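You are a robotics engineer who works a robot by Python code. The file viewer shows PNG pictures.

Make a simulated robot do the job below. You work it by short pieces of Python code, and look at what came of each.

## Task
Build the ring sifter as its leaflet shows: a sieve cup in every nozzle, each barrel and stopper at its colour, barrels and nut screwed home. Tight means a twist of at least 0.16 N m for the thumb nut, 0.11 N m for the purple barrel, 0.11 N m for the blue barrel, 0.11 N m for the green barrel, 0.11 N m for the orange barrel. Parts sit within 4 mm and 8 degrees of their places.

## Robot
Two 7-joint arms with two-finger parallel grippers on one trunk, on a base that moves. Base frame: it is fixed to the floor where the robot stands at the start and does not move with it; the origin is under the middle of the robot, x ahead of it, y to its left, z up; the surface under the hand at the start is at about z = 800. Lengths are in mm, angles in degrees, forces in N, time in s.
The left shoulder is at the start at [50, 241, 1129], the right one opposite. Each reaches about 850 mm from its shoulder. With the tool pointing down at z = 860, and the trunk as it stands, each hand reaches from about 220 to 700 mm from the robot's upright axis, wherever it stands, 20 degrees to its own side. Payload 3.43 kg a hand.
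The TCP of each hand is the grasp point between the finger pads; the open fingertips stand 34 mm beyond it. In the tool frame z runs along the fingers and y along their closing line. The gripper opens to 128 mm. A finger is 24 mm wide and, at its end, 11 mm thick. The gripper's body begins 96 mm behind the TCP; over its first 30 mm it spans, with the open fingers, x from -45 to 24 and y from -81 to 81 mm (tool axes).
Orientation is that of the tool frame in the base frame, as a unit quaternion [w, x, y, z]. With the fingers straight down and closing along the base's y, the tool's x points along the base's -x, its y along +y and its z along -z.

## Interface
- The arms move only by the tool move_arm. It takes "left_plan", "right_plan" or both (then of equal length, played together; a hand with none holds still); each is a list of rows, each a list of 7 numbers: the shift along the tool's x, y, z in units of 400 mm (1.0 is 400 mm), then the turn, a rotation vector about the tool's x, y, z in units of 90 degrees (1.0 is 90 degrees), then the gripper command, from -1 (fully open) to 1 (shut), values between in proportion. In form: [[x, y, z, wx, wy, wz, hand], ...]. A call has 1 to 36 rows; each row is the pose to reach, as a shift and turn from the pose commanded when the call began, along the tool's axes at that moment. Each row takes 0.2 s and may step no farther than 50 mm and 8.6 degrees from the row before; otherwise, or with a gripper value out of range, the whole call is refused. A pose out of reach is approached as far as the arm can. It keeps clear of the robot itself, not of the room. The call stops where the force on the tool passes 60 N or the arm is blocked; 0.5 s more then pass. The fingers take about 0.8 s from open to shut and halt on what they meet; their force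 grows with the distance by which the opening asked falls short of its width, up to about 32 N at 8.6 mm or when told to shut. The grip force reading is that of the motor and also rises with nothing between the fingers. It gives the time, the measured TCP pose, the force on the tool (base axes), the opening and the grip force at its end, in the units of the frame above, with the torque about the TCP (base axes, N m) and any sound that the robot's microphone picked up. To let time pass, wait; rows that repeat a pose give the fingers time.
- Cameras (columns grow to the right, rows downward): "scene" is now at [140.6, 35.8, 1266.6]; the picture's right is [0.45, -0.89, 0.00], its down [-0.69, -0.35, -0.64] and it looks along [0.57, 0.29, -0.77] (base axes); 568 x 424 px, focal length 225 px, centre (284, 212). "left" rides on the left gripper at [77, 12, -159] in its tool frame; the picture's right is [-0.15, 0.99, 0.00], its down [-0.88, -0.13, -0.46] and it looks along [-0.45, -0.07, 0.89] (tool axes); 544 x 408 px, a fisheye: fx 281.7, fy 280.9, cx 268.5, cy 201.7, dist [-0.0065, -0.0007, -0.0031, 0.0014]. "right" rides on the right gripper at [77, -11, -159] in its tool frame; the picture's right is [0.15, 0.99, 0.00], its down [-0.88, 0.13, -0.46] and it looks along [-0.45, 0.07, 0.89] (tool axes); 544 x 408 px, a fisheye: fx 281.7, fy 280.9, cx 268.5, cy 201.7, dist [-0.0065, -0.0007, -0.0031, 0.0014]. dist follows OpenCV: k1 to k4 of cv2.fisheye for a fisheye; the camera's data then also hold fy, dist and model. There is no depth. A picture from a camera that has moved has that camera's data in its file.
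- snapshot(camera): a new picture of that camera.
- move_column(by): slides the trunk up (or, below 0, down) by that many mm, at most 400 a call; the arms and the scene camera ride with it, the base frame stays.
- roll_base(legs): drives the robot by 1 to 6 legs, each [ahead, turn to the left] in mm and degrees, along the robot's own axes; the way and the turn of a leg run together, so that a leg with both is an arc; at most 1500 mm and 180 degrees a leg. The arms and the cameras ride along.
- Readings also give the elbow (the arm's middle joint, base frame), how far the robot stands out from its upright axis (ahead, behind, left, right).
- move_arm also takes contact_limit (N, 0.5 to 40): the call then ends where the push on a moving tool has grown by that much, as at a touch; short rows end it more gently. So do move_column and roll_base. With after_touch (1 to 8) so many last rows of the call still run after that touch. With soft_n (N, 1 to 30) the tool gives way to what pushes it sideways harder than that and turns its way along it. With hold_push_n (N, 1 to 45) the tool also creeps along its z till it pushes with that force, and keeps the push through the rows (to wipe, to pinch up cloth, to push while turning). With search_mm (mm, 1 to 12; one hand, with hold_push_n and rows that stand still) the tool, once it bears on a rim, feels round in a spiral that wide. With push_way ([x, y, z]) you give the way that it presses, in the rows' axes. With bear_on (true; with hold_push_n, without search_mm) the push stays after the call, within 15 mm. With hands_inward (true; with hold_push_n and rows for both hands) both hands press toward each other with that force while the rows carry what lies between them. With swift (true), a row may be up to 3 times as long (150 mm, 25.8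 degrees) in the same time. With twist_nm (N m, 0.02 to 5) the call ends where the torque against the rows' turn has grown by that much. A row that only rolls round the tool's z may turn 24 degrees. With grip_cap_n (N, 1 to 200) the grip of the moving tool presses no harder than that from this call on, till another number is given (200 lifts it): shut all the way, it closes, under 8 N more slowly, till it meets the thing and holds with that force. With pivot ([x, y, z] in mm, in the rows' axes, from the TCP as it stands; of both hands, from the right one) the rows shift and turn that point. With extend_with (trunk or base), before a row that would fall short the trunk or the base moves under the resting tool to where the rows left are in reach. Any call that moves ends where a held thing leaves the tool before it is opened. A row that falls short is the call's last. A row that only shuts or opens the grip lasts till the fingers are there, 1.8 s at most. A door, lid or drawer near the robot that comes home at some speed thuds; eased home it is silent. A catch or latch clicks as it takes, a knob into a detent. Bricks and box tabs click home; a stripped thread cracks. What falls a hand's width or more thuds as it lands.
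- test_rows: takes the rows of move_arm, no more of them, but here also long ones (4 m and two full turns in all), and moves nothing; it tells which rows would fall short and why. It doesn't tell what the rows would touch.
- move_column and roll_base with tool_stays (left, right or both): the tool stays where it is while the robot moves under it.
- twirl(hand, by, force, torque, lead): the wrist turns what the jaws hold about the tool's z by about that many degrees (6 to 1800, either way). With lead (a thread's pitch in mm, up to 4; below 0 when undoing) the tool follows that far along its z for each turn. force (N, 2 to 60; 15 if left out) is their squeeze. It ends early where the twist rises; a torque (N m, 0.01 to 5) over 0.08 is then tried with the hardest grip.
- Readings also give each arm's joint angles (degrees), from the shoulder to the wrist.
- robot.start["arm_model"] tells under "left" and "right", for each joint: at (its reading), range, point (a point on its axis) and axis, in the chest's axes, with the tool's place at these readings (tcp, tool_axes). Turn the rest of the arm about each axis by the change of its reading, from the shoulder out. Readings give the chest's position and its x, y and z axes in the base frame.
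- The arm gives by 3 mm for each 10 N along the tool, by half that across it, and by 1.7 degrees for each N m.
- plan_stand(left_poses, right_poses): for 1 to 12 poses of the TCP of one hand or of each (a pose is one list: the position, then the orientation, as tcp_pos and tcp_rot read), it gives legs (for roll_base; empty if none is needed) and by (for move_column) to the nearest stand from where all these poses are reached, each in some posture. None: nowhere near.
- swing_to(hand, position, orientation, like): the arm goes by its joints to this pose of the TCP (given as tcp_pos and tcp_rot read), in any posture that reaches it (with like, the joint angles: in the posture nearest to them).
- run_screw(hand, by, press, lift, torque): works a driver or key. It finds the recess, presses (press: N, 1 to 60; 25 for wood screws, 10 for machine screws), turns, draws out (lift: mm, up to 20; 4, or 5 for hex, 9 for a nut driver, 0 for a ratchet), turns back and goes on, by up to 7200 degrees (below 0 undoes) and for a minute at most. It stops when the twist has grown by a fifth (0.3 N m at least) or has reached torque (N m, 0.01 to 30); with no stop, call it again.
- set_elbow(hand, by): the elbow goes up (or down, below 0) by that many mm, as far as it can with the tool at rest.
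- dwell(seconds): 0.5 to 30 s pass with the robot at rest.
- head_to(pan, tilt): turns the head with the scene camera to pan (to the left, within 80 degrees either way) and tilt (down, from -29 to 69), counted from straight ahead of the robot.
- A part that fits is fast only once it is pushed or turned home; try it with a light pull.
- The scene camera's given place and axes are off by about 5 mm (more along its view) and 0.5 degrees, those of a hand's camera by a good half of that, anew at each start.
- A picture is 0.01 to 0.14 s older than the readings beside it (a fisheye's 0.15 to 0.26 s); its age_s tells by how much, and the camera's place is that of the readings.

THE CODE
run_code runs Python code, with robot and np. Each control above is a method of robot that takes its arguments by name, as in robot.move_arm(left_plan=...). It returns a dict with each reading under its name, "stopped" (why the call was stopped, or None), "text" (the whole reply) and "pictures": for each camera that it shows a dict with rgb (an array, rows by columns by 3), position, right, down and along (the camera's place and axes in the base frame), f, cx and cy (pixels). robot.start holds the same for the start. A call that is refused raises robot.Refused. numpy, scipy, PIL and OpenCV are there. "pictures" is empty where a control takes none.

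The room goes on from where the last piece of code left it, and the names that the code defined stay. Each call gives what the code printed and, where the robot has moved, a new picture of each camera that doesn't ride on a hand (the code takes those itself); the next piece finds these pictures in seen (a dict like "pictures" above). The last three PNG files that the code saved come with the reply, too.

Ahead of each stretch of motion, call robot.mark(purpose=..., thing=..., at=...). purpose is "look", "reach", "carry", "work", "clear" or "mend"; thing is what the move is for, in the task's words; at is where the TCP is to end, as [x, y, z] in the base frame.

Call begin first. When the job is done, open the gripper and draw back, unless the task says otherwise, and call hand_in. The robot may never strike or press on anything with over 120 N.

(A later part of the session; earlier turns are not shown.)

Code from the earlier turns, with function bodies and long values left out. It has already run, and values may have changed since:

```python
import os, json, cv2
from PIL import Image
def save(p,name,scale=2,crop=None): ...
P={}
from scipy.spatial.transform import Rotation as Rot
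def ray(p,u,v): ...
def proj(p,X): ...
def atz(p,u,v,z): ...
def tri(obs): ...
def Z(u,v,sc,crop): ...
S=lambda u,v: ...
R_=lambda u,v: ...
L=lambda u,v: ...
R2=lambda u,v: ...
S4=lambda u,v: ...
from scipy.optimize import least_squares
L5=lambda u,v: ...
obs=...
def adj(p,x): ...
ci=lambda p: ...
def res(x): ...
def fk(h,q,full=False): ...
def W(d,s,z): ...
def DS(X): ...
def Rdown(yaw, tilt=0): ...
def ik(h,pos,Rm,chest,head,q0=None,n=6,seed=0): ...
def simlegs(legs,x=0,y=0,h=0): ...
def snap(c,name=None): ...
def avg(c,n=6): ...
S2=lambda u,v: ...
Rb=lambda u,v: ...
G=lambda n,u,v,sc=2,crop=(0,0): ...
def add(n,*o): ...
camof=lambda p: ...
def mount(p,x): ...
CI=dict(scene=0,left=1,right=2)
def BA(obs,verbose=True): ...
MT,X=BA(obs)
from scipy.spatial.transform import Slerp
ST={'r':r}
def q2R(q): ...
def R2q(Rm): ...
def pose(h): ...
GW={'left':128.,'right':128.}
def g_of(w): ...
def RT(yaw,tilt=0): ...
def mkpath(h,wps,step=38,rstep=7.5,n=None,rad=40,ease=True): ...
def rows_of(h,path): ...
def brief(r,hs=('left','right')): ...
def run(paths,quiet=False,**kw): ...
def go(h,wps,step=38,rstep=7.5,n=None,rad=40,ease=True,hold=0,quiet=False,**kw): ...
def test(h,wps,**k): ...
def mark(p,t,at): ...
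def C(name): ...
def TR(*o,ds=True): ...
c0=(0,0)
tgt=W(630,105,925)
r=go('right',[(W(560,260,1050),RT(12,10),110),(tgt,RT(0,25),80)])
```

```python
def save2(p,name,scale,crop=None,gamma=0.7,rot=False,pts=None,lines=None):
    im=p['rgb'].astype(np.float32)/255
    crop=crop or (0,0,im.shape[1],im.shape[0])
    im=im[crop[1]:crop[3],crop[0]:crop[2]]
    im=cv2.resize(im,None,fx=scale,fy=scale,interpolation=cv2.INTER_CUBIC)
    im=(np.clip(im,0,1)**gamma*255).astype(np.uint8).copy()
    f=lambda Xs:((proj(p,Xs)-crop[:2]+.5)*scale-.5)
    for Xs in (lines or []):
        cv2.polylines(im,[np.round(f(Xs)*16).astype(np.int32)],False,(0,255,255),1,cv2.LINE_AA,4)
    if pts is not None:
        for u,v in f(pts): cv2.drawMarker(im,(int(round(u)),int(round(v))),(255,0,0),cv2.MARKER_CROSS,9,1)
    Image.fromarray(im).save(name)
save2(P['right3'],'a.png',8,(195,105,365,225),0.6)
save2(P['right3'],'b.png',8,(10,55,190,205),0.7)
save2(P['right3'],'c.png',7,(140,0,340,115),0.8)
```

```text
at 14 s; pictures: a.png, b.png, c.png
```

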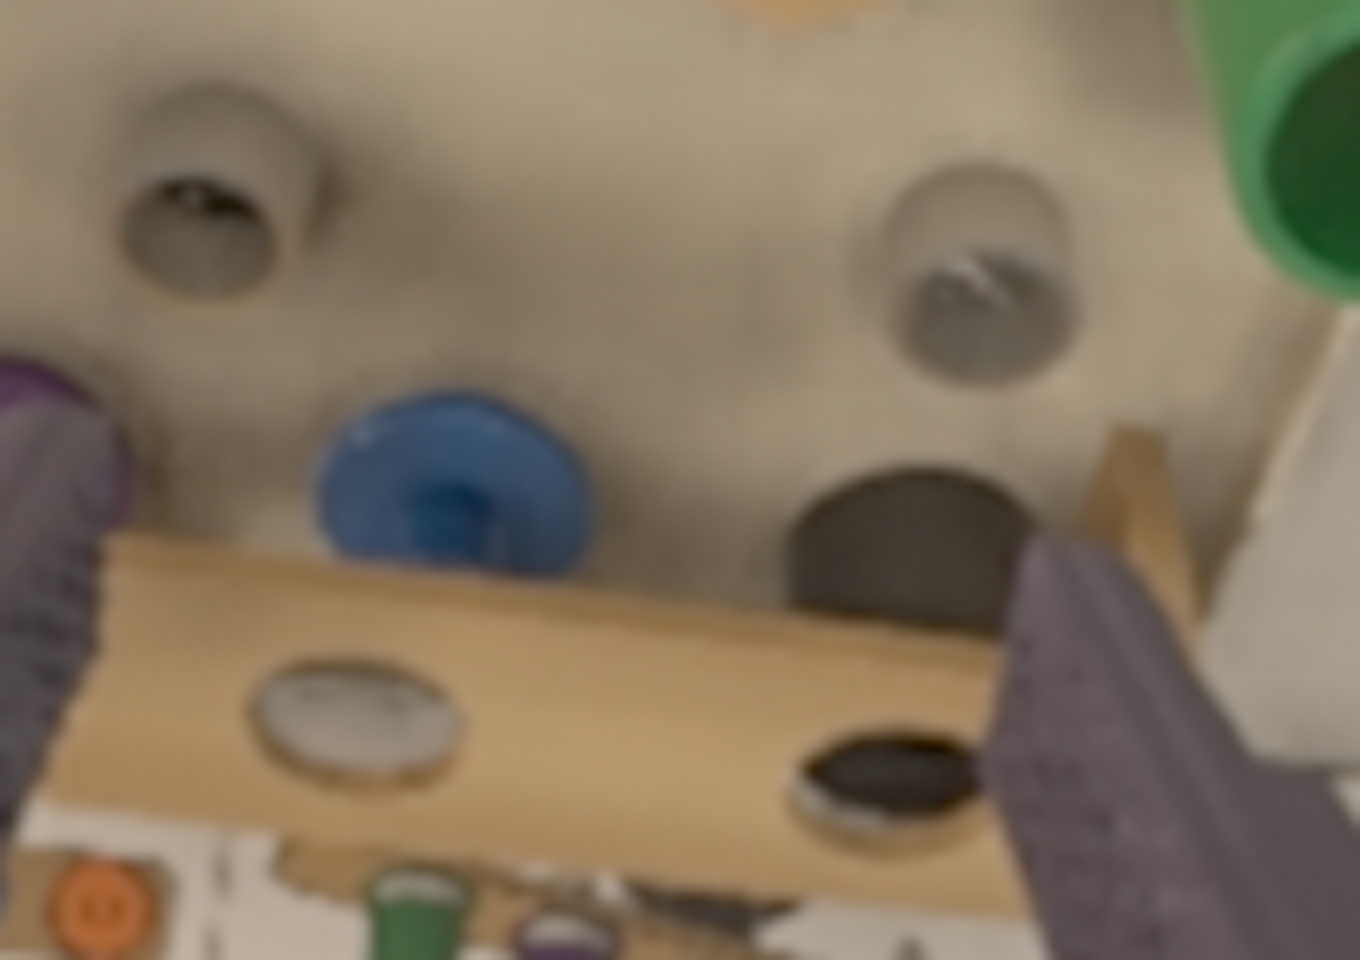

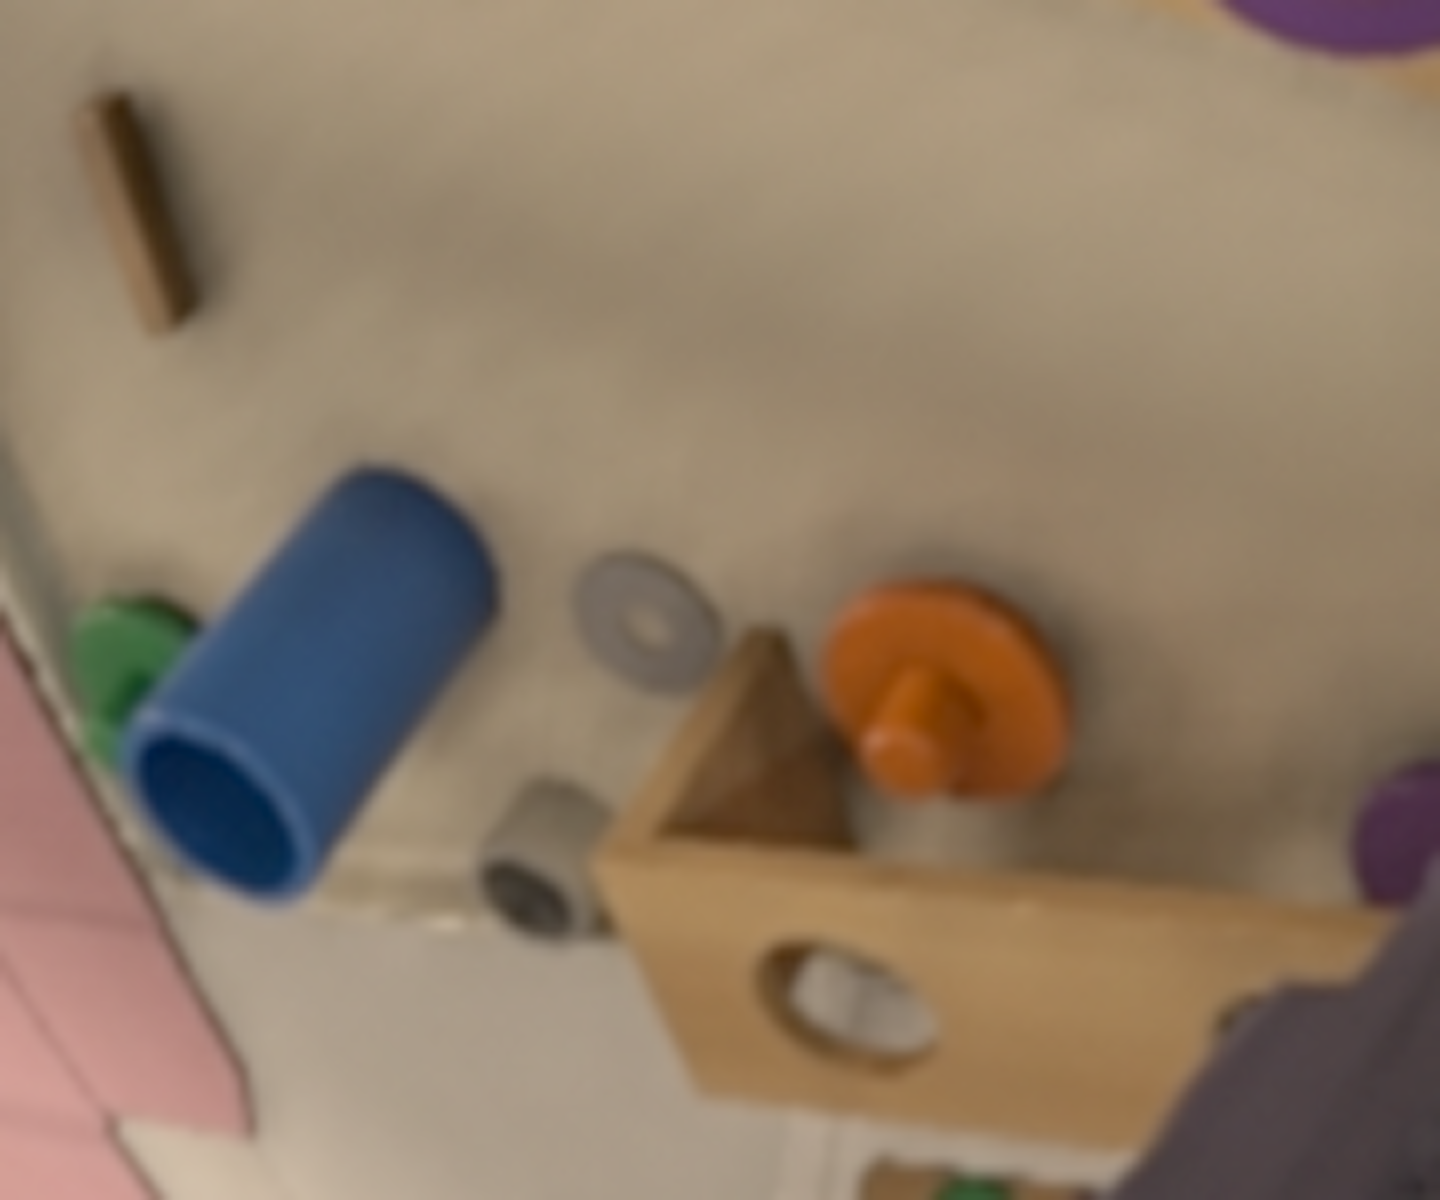

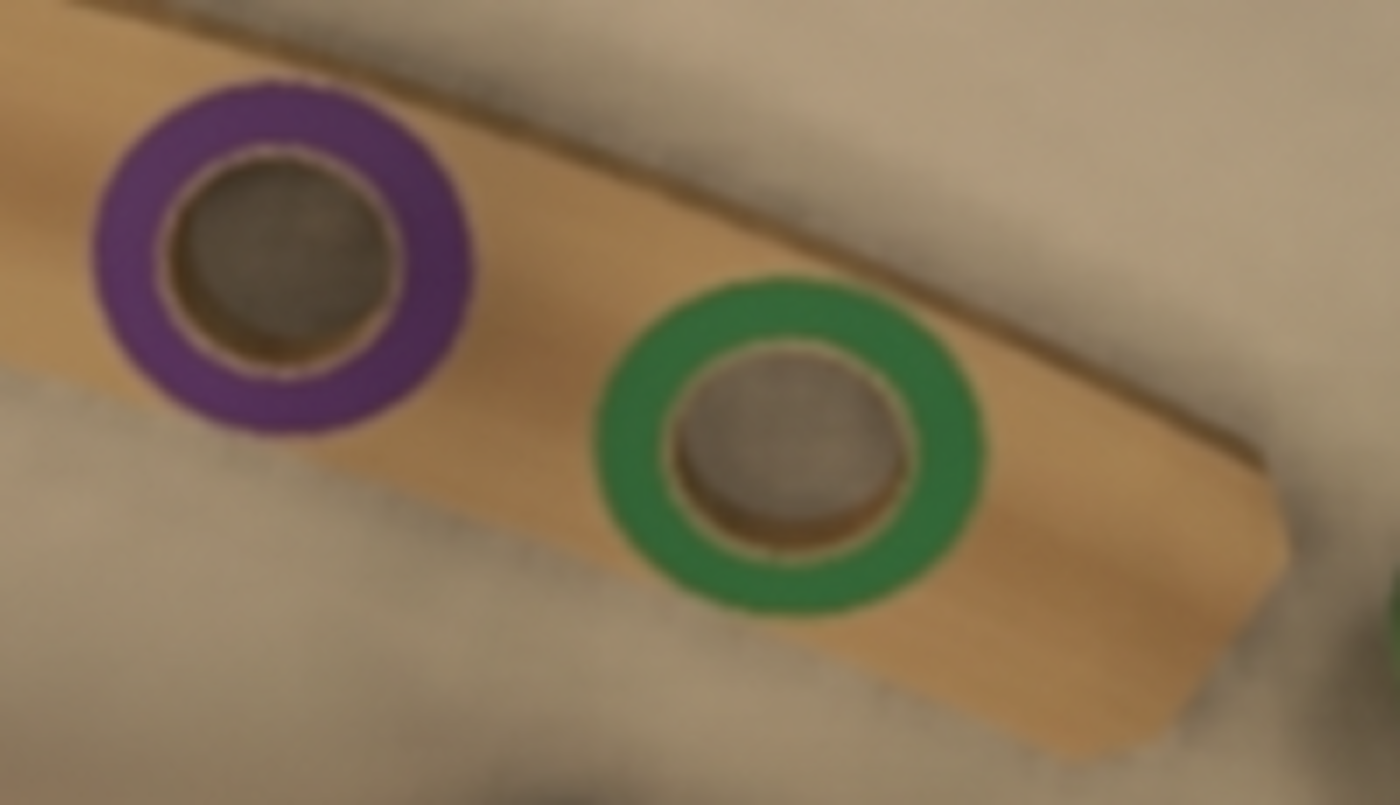

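```python
mark('reach','empty rack that covers the spacer',W(717,53,882))
r=go('right',[(W(700,60,945),RT(70,5),80),(W(717,53,905),RT(90,0),76)])
P['right4']=avg('right',3); save2(C('right4'),'r.png',2.5,gamma=.75,lines=[[W(692,-86,858),W(742,-86,858),W(742,192,858),W(692,192,858),W(692,-86,858)]])
```

```text
right DS [721.   52.1 902.8] yaw 89.8 tilt 0.3 F [-0.1, 0.4, -0.4]  T [0.0, 0.02, 0.0] w 77.0 ff 0.0 q [94.4, 75.9, -94.0, 92.6, 91.2, -89.9, -48.1]
t 17.2 stopped: None | ["right joints allow a turn about the tool's z of: [220.0, -120.0]"]
at 17 s; pictures: scene, r.png
```

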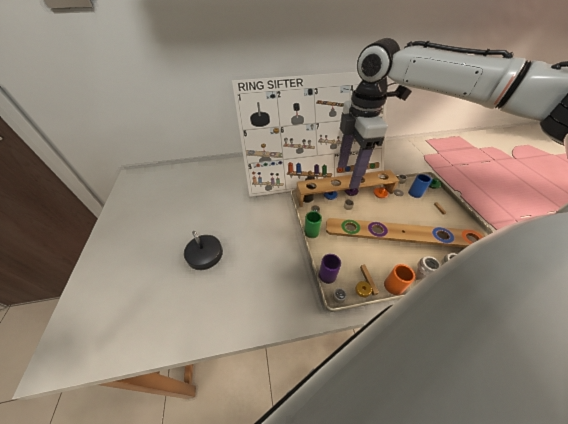

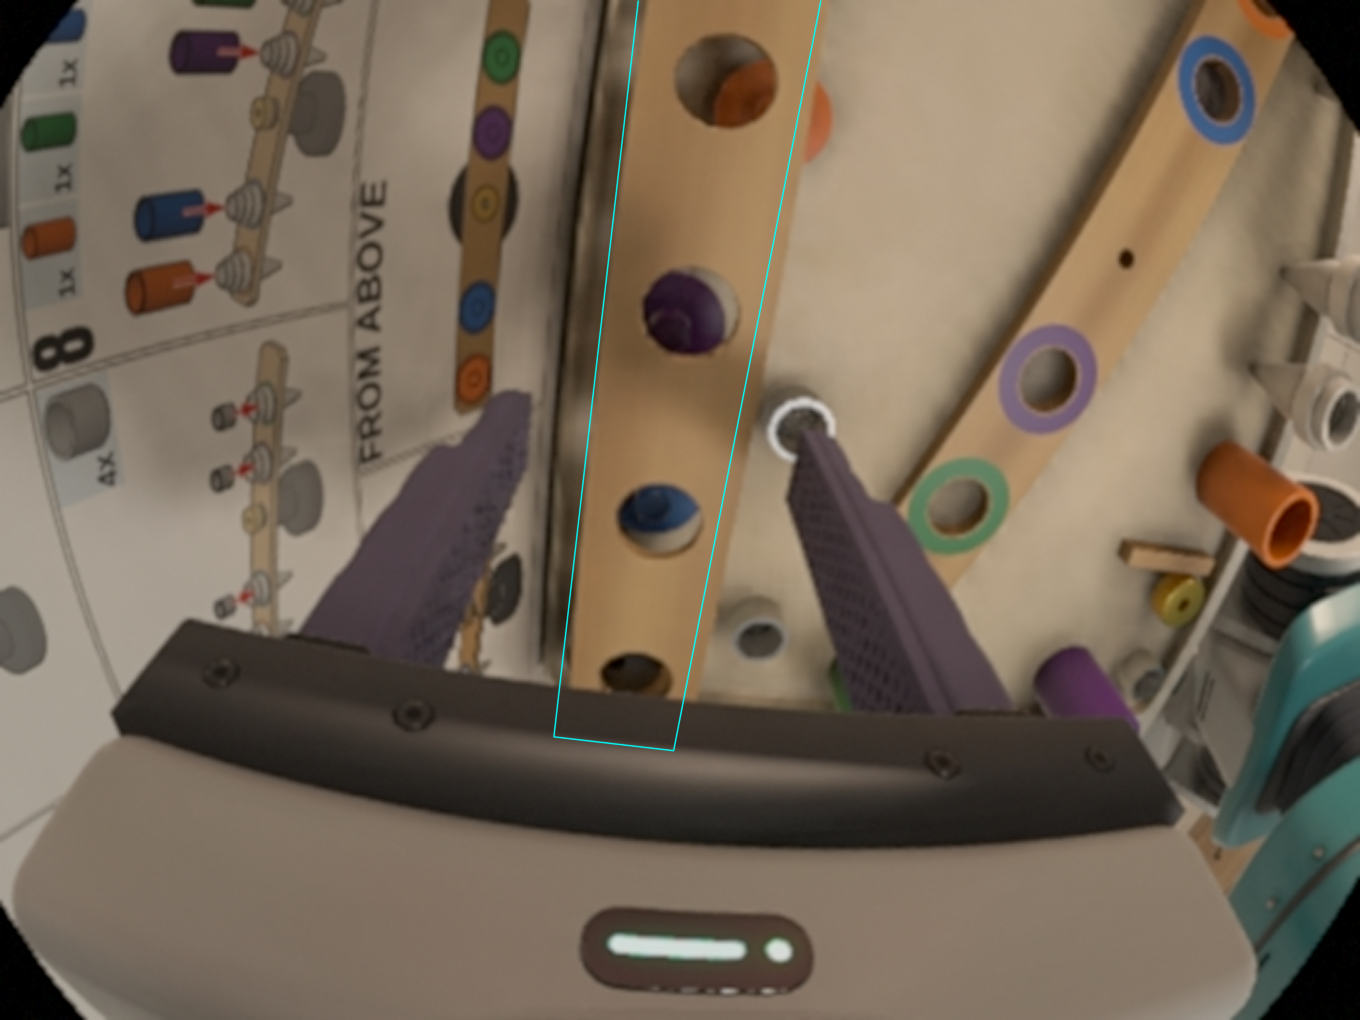

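```python
r=robot.snapshot(camera='right'); print(r['text'])
def toolcam(h):
    sg=1 if h=='left' else -1
    return None
def in_tool(p,pos,Rm):
    q=dict(p); q['position']=Rm.T@(p['position']-pos)
    for k in('right','down','along'): q[k]=Rm.T@p[k]
    return q
TC={}
TC['right']=in_tool(P['right0'],np.array(robot.start['right_tcp_pos']),q2R(robot.start['right_tcp_rot']))
TC['left']=in_tool(P['left0'],np.array(robot.start['left_tcp_pos']),q2R(robot.start['left_tcp_rot']))
print({k:v for k,v in TC['right'].items() if k!='rgb'})
def fingerlines(w):
    Ls=[]
    for sg in(1,-1):
        y=sg*w/2
        Ls.append([[12,y,-20],[12,y,34],[-12,y,34],[-12,y,-20]]);Ls.append([[12,y,34],[12,y+sg*11,34],[12,y+sg*11,10]])
    return Ls
def dens(L_,n=10):
    L_=np.array(L_,float); return np.concatenate([np.linspace(L_[i],L_[i+1],n) for i in range(len(L_)-1)])
q=dict(TC['right'],rgb=P['right4']['rgb']); save2(q,'a.png',7,(160,135,370,250),.7,lines=[dens(l) for l in fingerlines(r['right_gripper_width'])])
q=dict(TC['right'],rgb=P['right2']['rgb']); save2(q,'b.png',5,(120,135,410,250),.6,lines=[dens(l) for l in fingerlines(128)])
q=dict(TC['left'],rgb=P['left2']['rgb']); save2(q,'c.png',5,(130,135,420,250),.6,lines=[dens(l) for l in fingerlines(128)])
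```

```text
taken
{'position': array([  76.5,  -10.8, -160.4]), 'right': array([0.1461, 0.9892, 0.0012]), 'down': array([-0.8809,  0.1306, -0.4549]), 'along': array([-0.4501,  0.0655,  0.8905]), 'f': 281.7, 'cx': 268.5, 'cy': 201.7, 'fy': 280.9, 'dist': array([-0.0065, -0.0007, -0.0031,  0.0014]), 'model': 'fisheye', 'age_s': 0.234}
Traceback (most recent call last):
  File "code15", line 21, in <module>
    q=dict(TC['right'],rgb=P['right4']['rgb']); save2(q,'a.png',7,(160,135,370,250),.7,lines=[dens(l) for l in fingerlines(r['right_gripper_width'])])
                                                                                                                           ~^^^^^^^^^^^^^^^^^^^^^^^
KeyError: 'right_gripper_width'
at 17 s; pictures: none, as the robot has not moved
```

```python
q=dict(TC['right'],rgb=P['right4']['rgb']); save2(q,'a.png',7,(160,135,370,250),.7,lines=[dens(l) for l in fingerlines(76.5)])
q=dict(TC['right'],rgb=P['right2']['rgb']); save2(q,'b.png',5,(120,135,410,250),.6,lines=[dens(l) for l in fingerlines(128)])
q=dict(TC['left'],rgb=P['left2']['rgb']); save2(q,'c.png',5,(130,135,420,250),.6,lines=[dens(l) for l in fingerlines(128)])
print({k:v for k,v in in_tool(P['right4'],*pose('right')).items() if k!='rgb'})
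```

```text
{'position': array([  76.52234102,  -11.17758227, -158.52540168]), 'right': array([1.48546835e-01, 9.88937324e-01, 1.28265237e-04]), 'down': array([-0.8806525 ,  0.13241363, -0.4550432 ]), 'along': array([-0.44993444,  0.06749684,  0.89039946]), 'f': 281.7, 'cx': 268.5, 'cy': 201.7, 'fy': 280.9, 'dist': array([-0.0065, -0.0007, -0.0031,  0.0014]), 'model': 'fisheye', 'age_s': 0.241}
at 17 s; pictures: a.png, b.png, c.png
```

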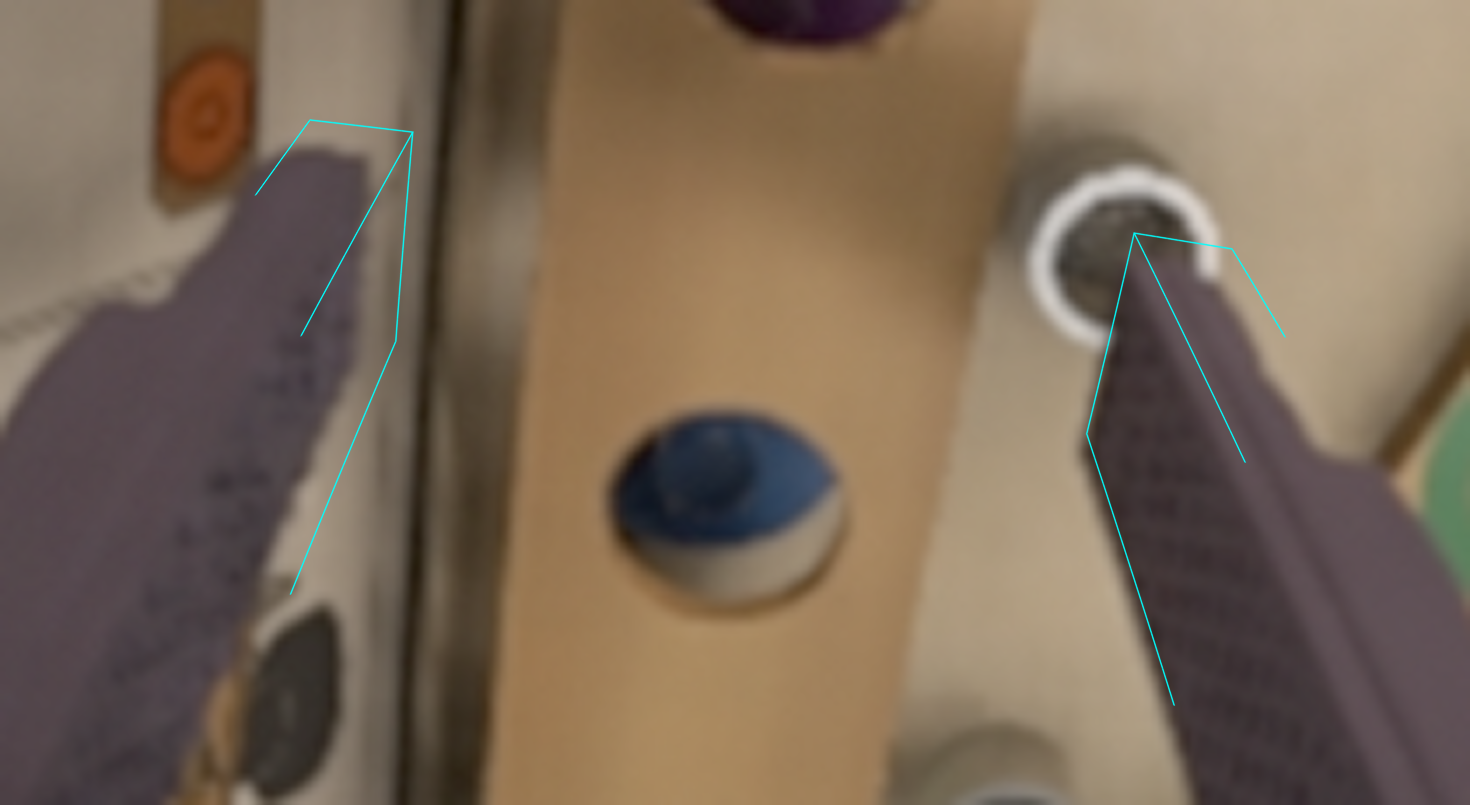

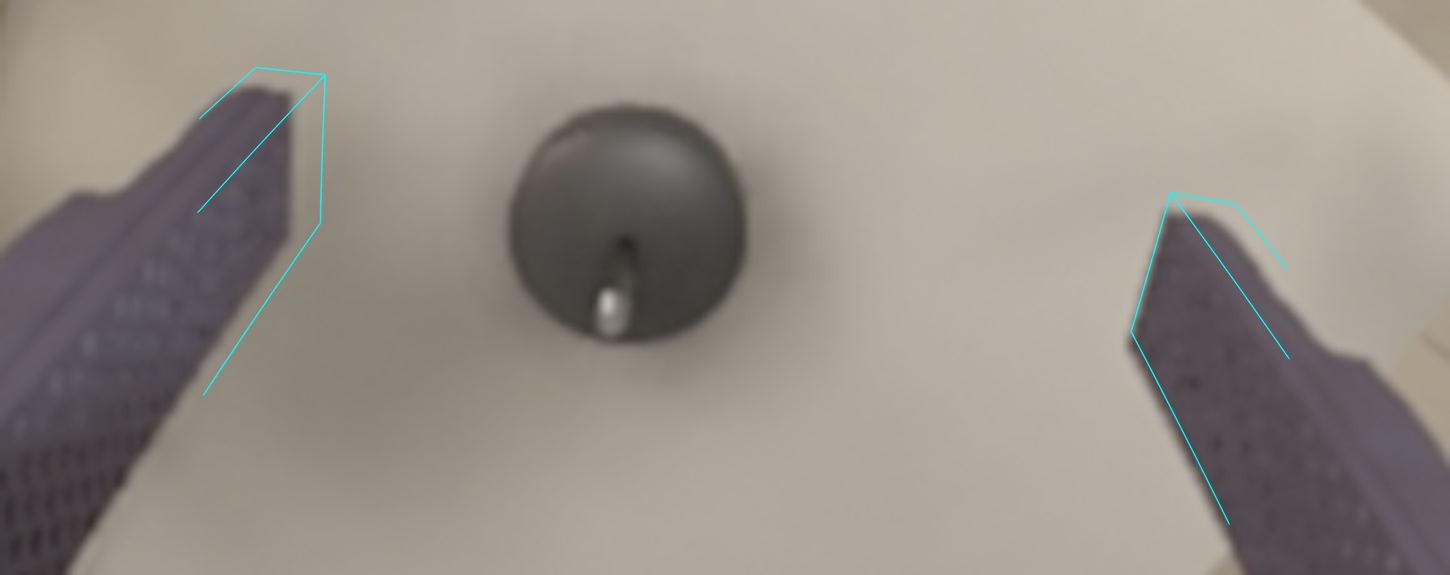

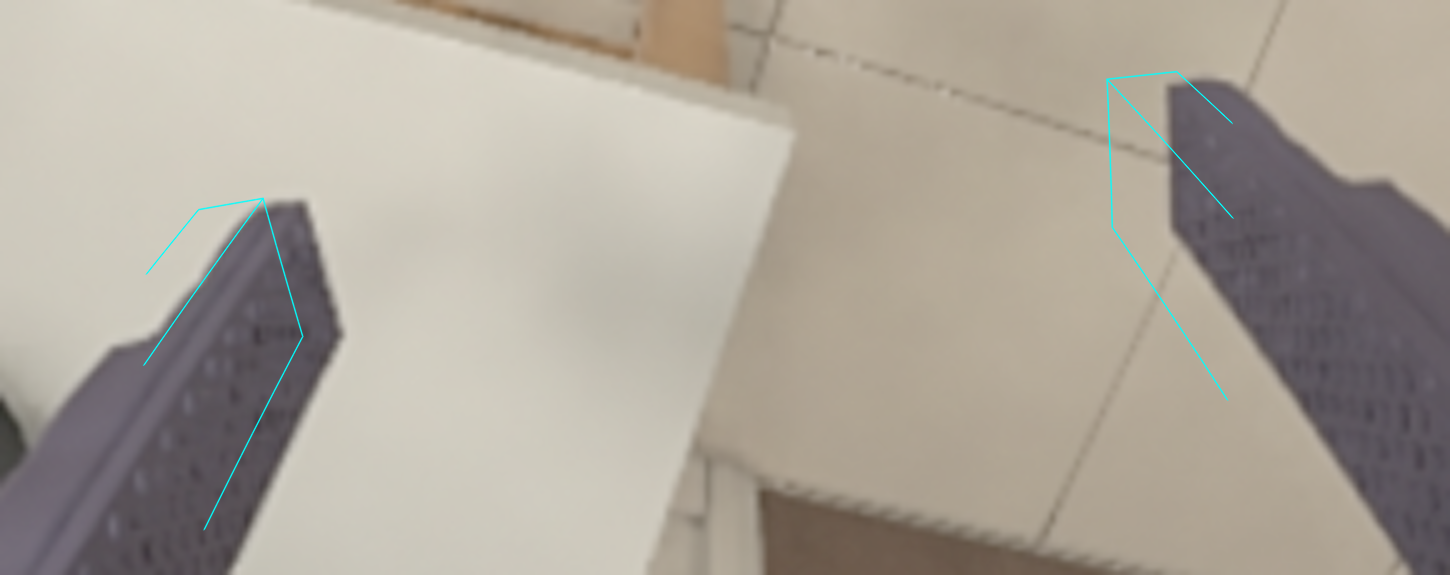

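```python
FO=[('right',76.5,-1,12,Z(366,158,7,(160,135))),('right',76.5,-1,-12,Z(355,368,7,(160,135))),('right',76.5,1,12,Z(1128,263,7,(160,135))),('right',76.5,1,-12,Z(1079,452,7,(160,135))),
('right',128,-1,12,Z(292,95,5,(120,135))),('right',128,-1,-12,Z(289,240,5,(120,135))),('right',128,1,12,Z(1167,213,5,(120,135))),('right',128,1,-12,Z(1127,343,5,(120,135))),
('left',128,-1,12,Z(305,203,5,(130,135))),('left',128,-1,-12,Z(343,335,5,(130,135))),('left',128,1,12,Z(1168,86,5,(130,135))),('left',128,1,-12,Z(1173,231,5,(130,135)))]
TC['right']['position']=np.array([76.7,-11.,-159.3]);TC['left']['position']=np.array([77.,12.,-159.3])
A3=lambda u,v:G('right3',u,v,8,(195,105));B3=lambda u,v:G('right3',u,v,8,(10,55));R3=lambda u,v:G('right3',u,v,2.5);R4=lambda u,v:G('right4',u,v,2.5)
add('hole',R3(289,48),R4(1126,258));add('purple',R3(451,92),R4(1048,378));add('green',R3(632,159),R4(958,505));add('blue',R4(1217,90));add('gbar',R3(933,308))
add('cup2',A3(199,235),R4(801,428));add('cup3',A3(987,317),R4(760,638));add('rh2',A3(356,722),R4(660,521));add('rh3',R4(690,311));add('rh4',B3(849,1006),R4(726,80))
add('washer',B3(648,626));add('bbar',B3(218,815),S2(982,121));add('cup4',B3(528,897),S2(827,113));add('ostopk',B3(898,760));add('obar',R4(1293,523));add('nut',R4(1185,603))
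STAND0={'scene0','left0','right0'}
def BA(obs,verbose=True,show=None):
    names=list(obs); keys={id(p):(k,CI[k.rstrip('0123456789_')]) for k,p in P.items()}
    views={}
    for j,n in enumerate(names):
        for p,u,v in obs[n]: views.setdefault(id(p),[p,[],[]]); views[id(p)][1].append(j); views[id(p)][2].append((u,v))
    vid=list(views); NP=24+6*len(vid)
    def cam(x,i):
        p=views[i][0]; k,c=keys[i]; q=mount(p,x[6*c:6*c+6]+x[24+6*vid.index(i):30+6*vid.index(i)])
        if k in STAND0:
            Rz=Rot.from_euler('z',x[20],degrees=True).as_matrix(); q['position']=Rz@q['position']+[x[18],x[19],0]
            for kk in('right','down','along'): q[kk]=Rz@q[kk]
        return q
    def res(x):
        X=x[NP:].reshape(-1,3); r=[]
        for i,(p,js,uv) in views.items(): r.append(((proj(cam(x,i),X[js])-uv)/0.5).ravel())
        for h,w,sg,xx,uv in FO:
            c=CI[h]; r.append((proj(mount(TC[h],x[6*c:6*c+6]),[np.sign(xx)*(12+x[23]),sg*(w/2+x[21]),34+x[22]])[0]-uv)/0.5)
        r.append(x[:24]/np.array([4,4,7,.5,.5,.5]+[2.5,2.5,3.5,.3,.3,.3]*2+[5,5,.5,2,2,1]))
        r.append(x[24:NP]/np.tile([.6,.6,.6,.08,.08,.08],len(vid)))
        return np.concatenate(r)
    x0=np.r_[np.zeros(NP),np.concatenate([tri(obs[n])[0] for n in names])]
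    s=least_squares(res,x0,loss='soft_l1',max_nfev=25)
    M=s.x[:18].reshape(3,6); X={n:s.x[NP+3*j:NP+3+3*j] for j,n in enumerate(names)}
    if verbose:
        np.set_printoptions(suppress=True,linewidth=160)
        print(M.round(2),s.x[18:24].round(2), np.sqrt(np.mean(s.fun**2)))
        for n in (show or names): print(n,DS(X[n]),[round(float(np.linalg.norm(proj(cam(s.x,id(p)),X[n])[0]-[u,v])),1) for p,u,v in obs[n]])
    return M,X
MT,X=BA(obs)
```

```text
[[-2.95  4.33  7.73  0.47  0.13  0.53]
 [-8.77  0.33 -2.47 -0.25  0.08 -0.19]
 [ 2.22 -1.09 -0.98 -0.08  0.16  0.15]] [ 0.64 -4.27  0.19  1.32 -3.07 -0.43] 1.0951142145980526
hole [552.2 -38.1 822.2] [0.1, 0.8, 0.9, 0.4, 0.2, 0.1, 0.5]
orange [ 496.6 -184.9  836.8] [1.4, 0.6]
blue [ 523.  -124.4  824.3] [0.3, 0.5, 0.7, 0.3, 1.5]
purple [571.9  19.  819. ] [0.3, 1.0, 0.8, 0.5, 0.3, 0.3, 0.1]
green [593.   81.  816.8] [0.3, 0.5, 0.6, 0.1, 0.2, 0.1]
n1 [438.9 -13.5 870.5] [0.1, 0.2, 0.1]
n2 [440.7 -65.9 862.3] [0.9, 1.0, 1.4]
n3 [ 439.8 -172.3  858.4] [1.2, 2.0, 0.6]
n4 [ 441.4 -229.7  858.2] [1.0, 2.4, 0.3]
n3tip [ 447.5 -178.   779.8] [0.8, 3.1]
n2tip [449.6 -71.8 779.6] [1.0, 3.1]
obar [433.6  44.3 863.2] [0.5, 0.5, 0.7, 1.0]
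pbar [483.  175.2 861.7] [0.3, 0.4, 0.3, 0.3, 0.4]
gbar [602.2 179.2 864.5] [0.5, 0.4, 0.3, 0.5, 0.3]
nut [434.9 115.1 821. ] [0.3, 0.4, 0.6, 0.2, 0.2, 0.4]
cup [431.4 167.2 820.4] [0.2, 0.1, 0.9, 0.7, 0.1]
cup2 [669.6  56.  823.5] [0.4, 0.7, 0.7, 0.3, 0.2, 0.1]
cup3 [665.1 153.7 824.1] [0.2, 0.5, 0.6, 0.1, 0.2, 0.4]
stick1a [486.   93.3 812.7] [0.4, 0.4, 0.8, 0.1, 0.2]
stick1b [424.5  92.5 811.5] [0.4, 0.4, 0.6, 0.5]
stick3a [ 630.  -188.1  815.9] [0.2, 0.6, 0.6]
stick3b [ 595.6 -189.3  813. ] [0.3, 0.3, 0.3, 0.6]
stick2 [ 420.7 -187.4  829.9] [1.8, 0.5]
washer [ 695.1 -112.1  808.6] [0.2, 0.2, 0.0, 0.7, 0.4]
legR [696.1 -89.3 809.9] [0.3, 0.1, 0.3, 0.3]
legL [689.6 186.  814.1] [0.5, 0.8, 0.2, 0.8]
trayc1 [410.3 195.  811.4] [0.5, 0.4, 1.5, 0.3, 0.9]
trayc2 [ 422.3 -269.8  790.3] [1.8, 2.8, 0.6]
stud [589.9 446.3 884.2] [0.5, 0.3, 0.4, 0.5, 0.9, 0.7]
studb [591.2 446.8 834.2] [0.3, 0.4, 2.6, 1.9, 0.9, 0.6]
rh1 [714.8 154.6 860.9] [0.5, 0.2, 0.3]
rh2 [717.8  82.8 858.8] [0.4, 0.4, 0.1, 0.1, 0.0]
rh3 [718.7  12.1 858.9] [0.2, 0.3, 0.2, 0.0]
rh4 [718.8 -57.1 859.1] [0.1, 0.3, 0.5, 0.1, 0.2]
tcorner [373.6 739.5 794.1] [0.2, 1.0, 0.4, 1.9, 0.0]
gstopk [ 706.7 -229.8  833.2] [0.5, 0.4]
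ostopk [695.8 -53.8 833.4] [0.3, 1.4, 1.4, 0.3]
bbar [ 700.2 -179.7  851.6] [0.1, 0.4]
cup4 [ 736.8 -140.6  830.8] [0.2, 0.2]
at 17 s; pictures: none, as the robot has not moved
```

```python
mark('reach','empty rack that covers the spacer',W(718,49,882))
r=go('right',[(W(718,49,882),RT(90,0),None)],step=12,contact_limit=4)
r=go('right',[(None,None,36)],n=1,hold=3,grip_cap_n=12)
P['right5']=avg('right',2); save2(C('right5'),'r.png',2.5,gamma=.75)
```

```text
right DS [716.5  50.1 883.1] yaw 90.3 tilt 0.4 F [-0.7, -0.1, -0.4]  T [0.01, 0.01, 0.0] w 77.0 ff 0.0 q [92.0, 76.7, -94.8, 94.0, 90.0, -87.2, -48.0]
t 18.6 stopped: None | ["right joints allow a turn about the tool's z of: [220.0, -120.0]"]
right DS [717.1  50.1 883.1] yaw 90.3 tilt 0.3 F [-0.6, -0.2, -0.5] [-0.02, 0.08, -0.02] T [0.01, -0.01, 0.0] w 49.8 ff 9.8 q [92.0, 76.7, -94.8, 94.0, 90.0, -87.2, -48.0]
t 22.2 stopped: None | ["right joints allow a turn about the tool's z of: [220.0, -120.0]"]
at 22 s; pictures: scene, r.png
```

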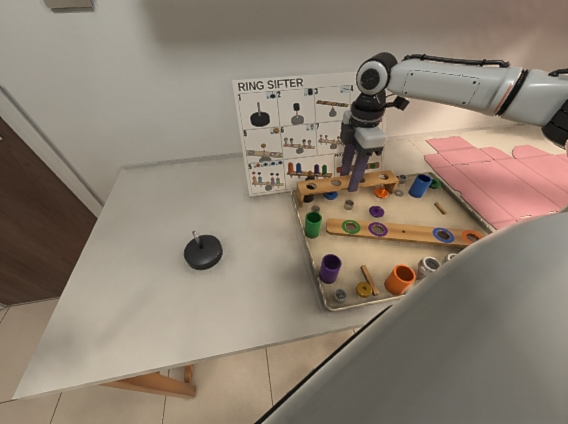

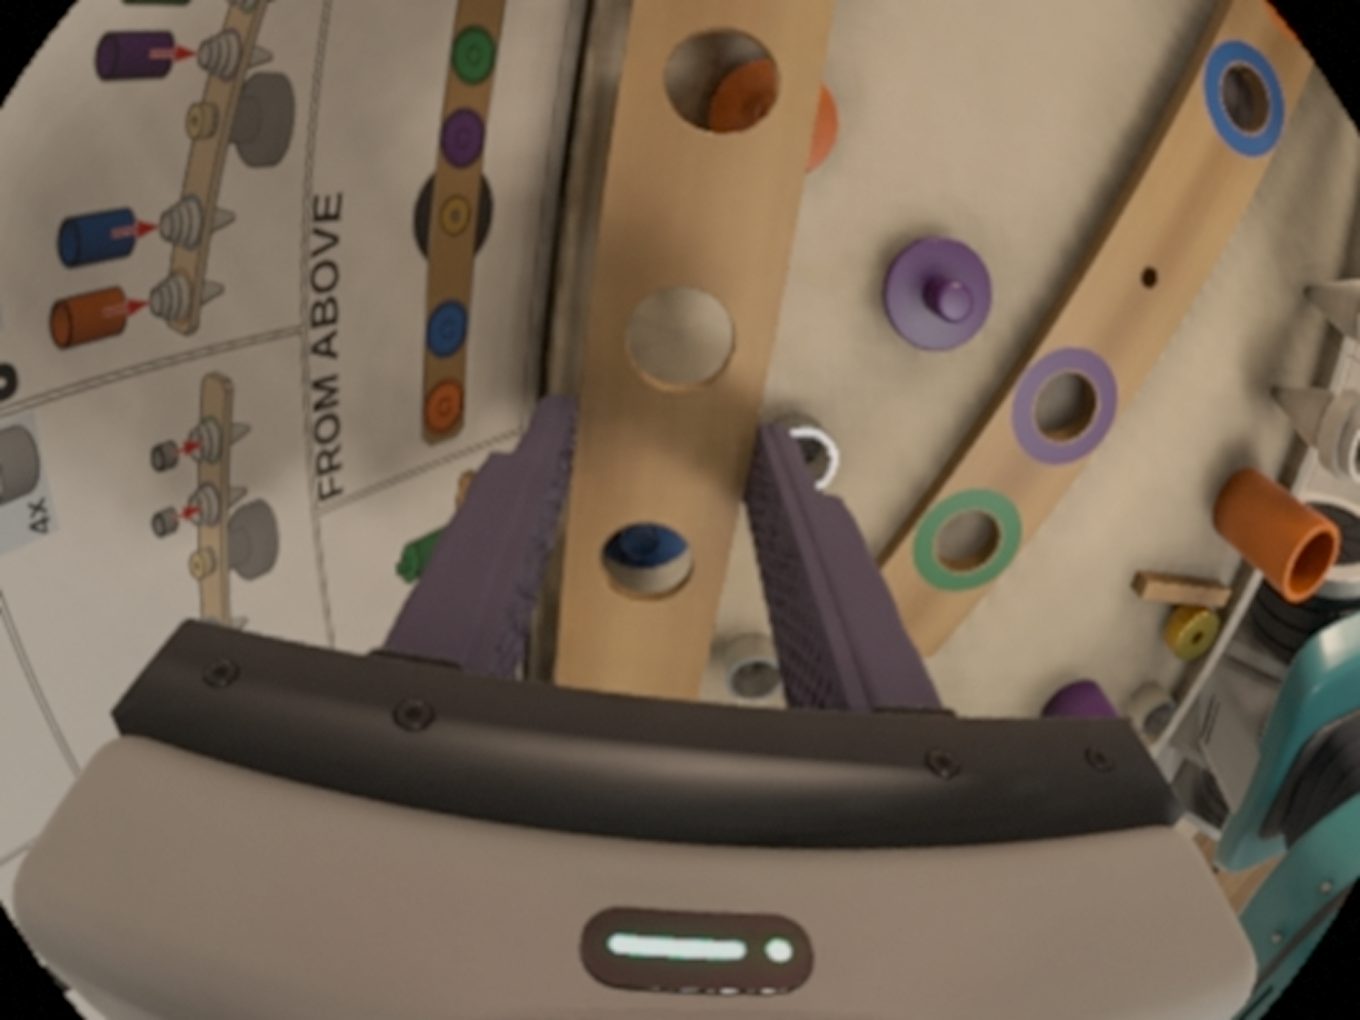

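```python
P['scene5']=avg('scene',4)
save(P['scene5'],'s2.png',7,(285,160,490,315))
print(DS(atz(C('right5'),*Z(953,301,2.5,c0),832)))
d=cv2.absdiff(P['scene5']['rgb'],P['scene2']['rgb']); Image.fromarray(cv2.resize(np.clip(d.astype(int)*3,0,255).astype(np.uint8)[140:330,160:500],None,fx=4,fy=4)).save('d.png')
```

```text
[632.6  -8.  832. ]
at 22 s; pictures: s2.png, d.png
```

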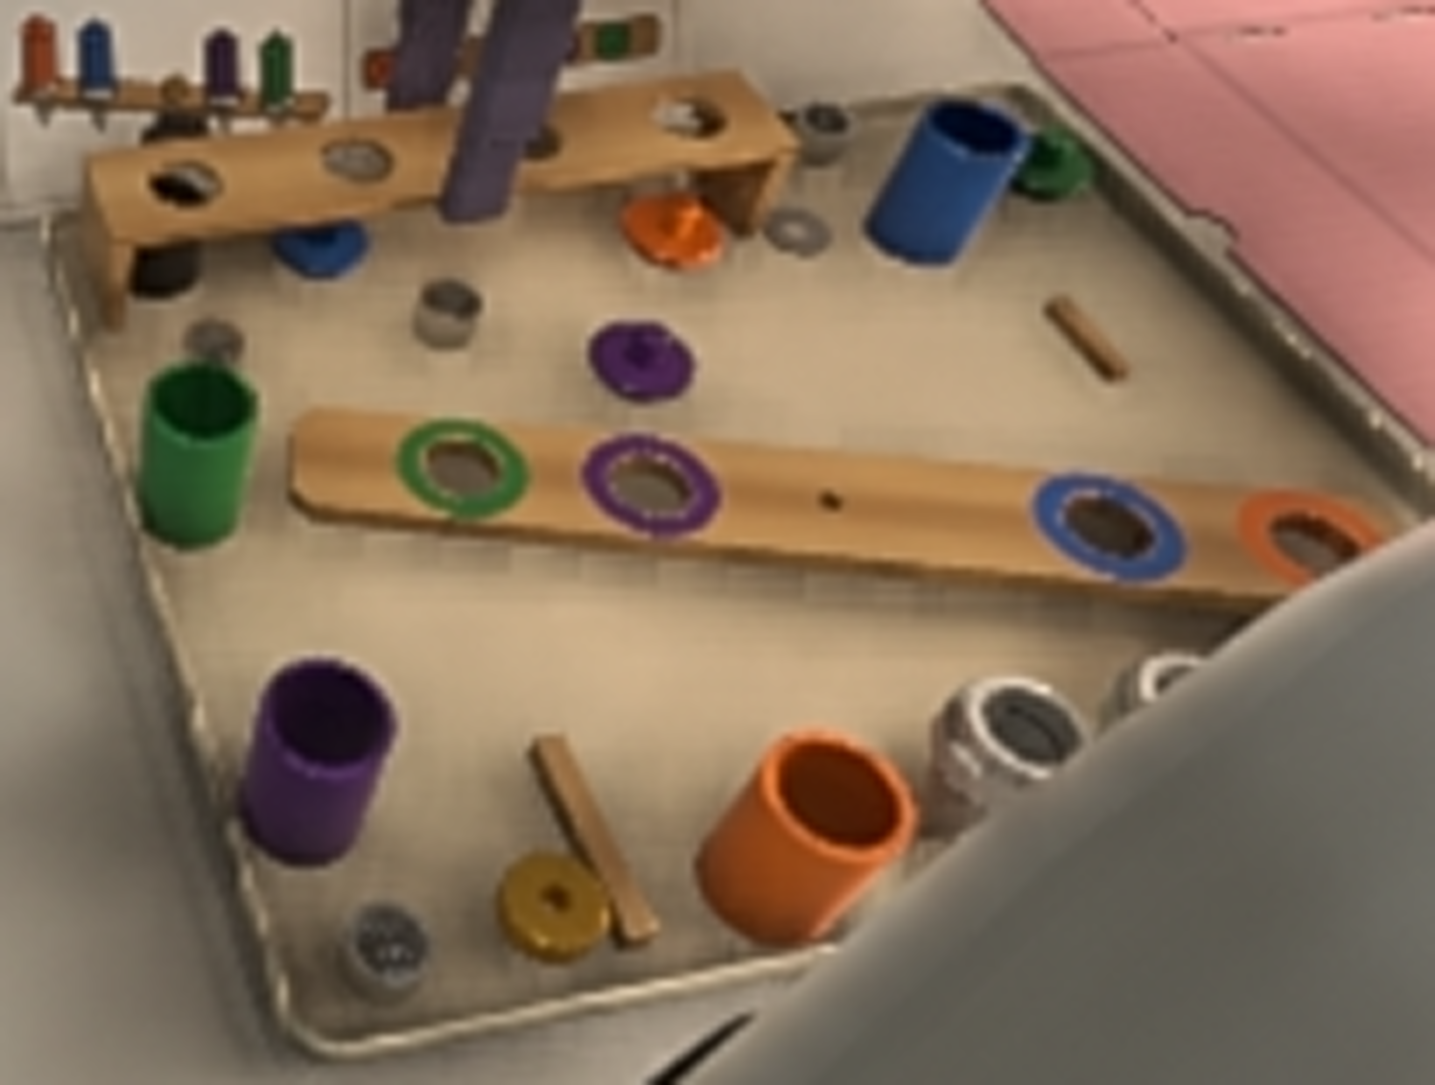

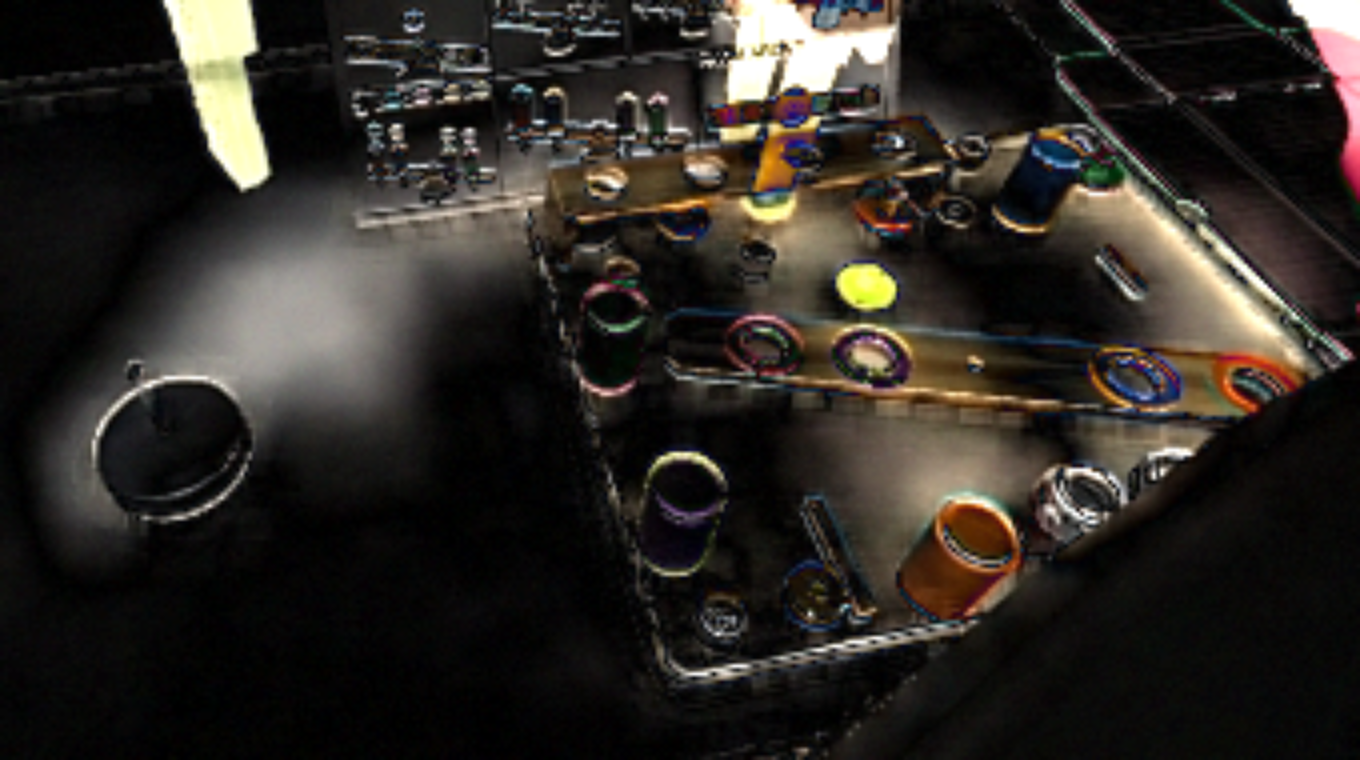

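```python
p,Rm=pose('right')
mark('work','empty rack: light lift to uncover the spacer',p+[0,0,10])
r=go('right',[(p+[0,0,10],None,None)],n=5,ease=False,contact_limit=4)
P['right6']=avg('right',2); save2(C('right6'),'r.png',2,gamma=.75)
```

```text
right DS [716.9  49.4 881.5] yaw 90.2 tilt 0.4 F [1.6, -1.8, 0.1]  T [0.01, 0.05, -0.03] w 49.8 ff 9.5 q [91.9, 76.7, -94.7, 93.8, 90.0, -87.2, -48.1]
t 23.2 stopped: stopped in row 3 (right hand): the force on the tool changed by as much as was asked; the commanded pose now lies on the row's line, as far along as the tool got | ["right joints allow a turn about the tool's z of: [220.0, -120.0]", "stopped in row 3 (right hand): the force on the tool changed by as much as was asked; the commanded pose now lies on the row's line, as far along as the tool got"]
at 23 s; pictures: scene, r.png
```

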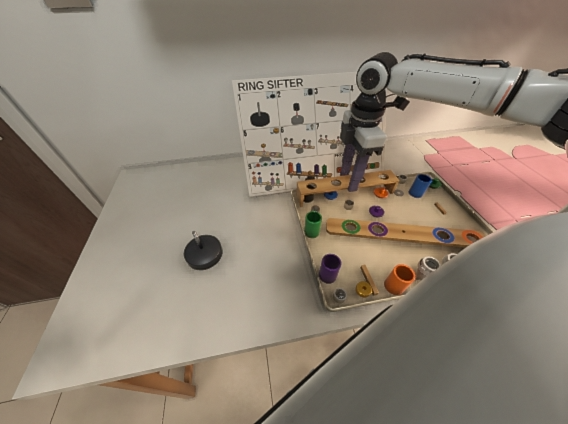

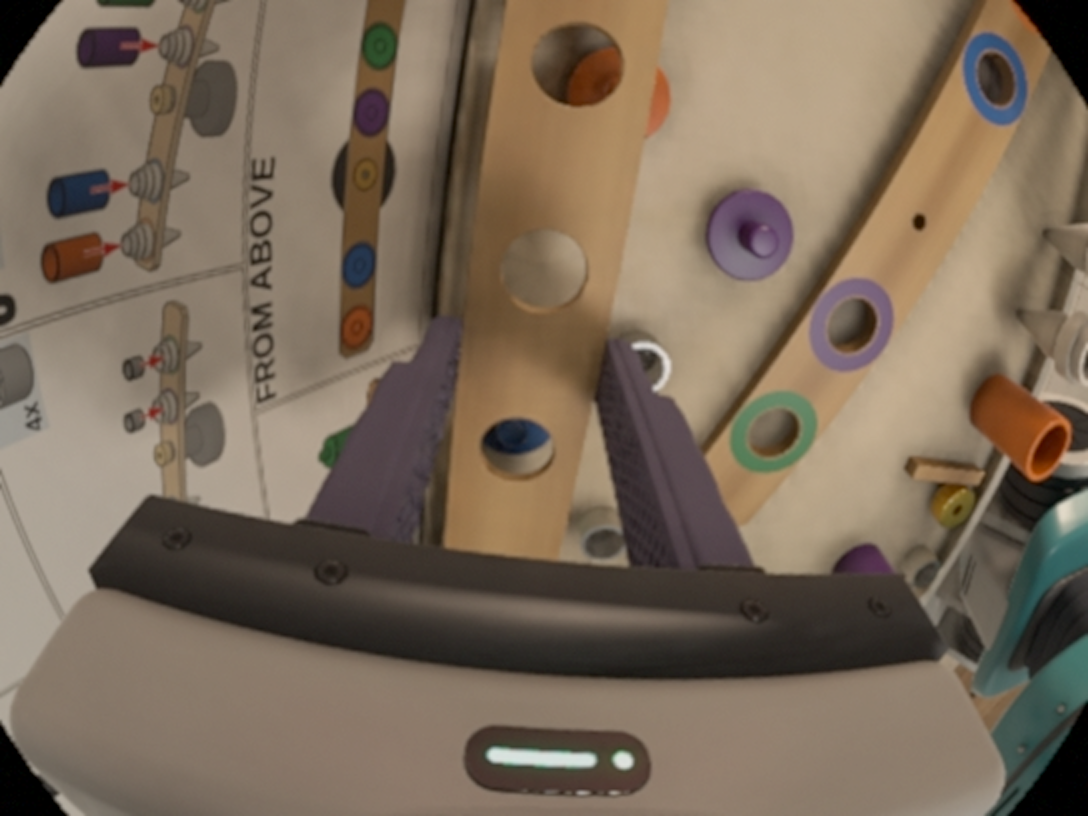

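```python
def circ(d,s,z,r,n=48): a=np.linspace(0,2*np.pi,n); return np.array([W(d+r*np.cos(t),s+r*np.sin(t),z) for t in a])
c=C('right3')
for n,(u,v) in dict(spfront=(920,466),spleft=(789,560),legin=(1112,430),legout=(1163,430),legfar=(1078,520),cup3front=(975,163),cup2front=(225,85),bsfront=(455,392)).items(): print(n,DS(atz(c,*A3(u,v)[1:],804)))
for n,(u,v) in dict(platelow=(600,580)).items(): print(n,DS(atz(c,*A3(u,v)[1:],853)))
L_=[circ(717,153,804,17),circ(717,153,849,17),circ(665,154,804,11.5),circ(665,154,824,11.5),circ(717,85,816,18.5),dens([W(693,181,804),W(693,181,853),W(693,-86,853)]),dens([W(693,187,804),W(693,187,859),W(693,-92,859)]),circ(602,179,864,18.5),circ(602,179,804,18.5)]
save2(c,'a.png',7,(205,65,405,225),.6,lines=L_)
save2(C('scene5'),'b.png',14,(285,170,355,245),.6,lines=L_)
snap('scene','scene6'); save2(P['scene6'],'c.png',7,(320,60,480,200),.7)
```

```text
spfront [709.3 157.4 804. ]
spleft [732.5 142.6 804. ]
legin [696.5 182.7 804. ]
legout [694.9 189.9 804. ]
legfar [715.2 183.1 804. ]
cup3front [654.9 151.9 804. ]
cup2front [659.1  55.8 804. ]
bsfront [707.6  89.7 804. ]
platelow [690.2 111.  853. ]
at 23 s; pictures: a.png, b.png, c.png
```

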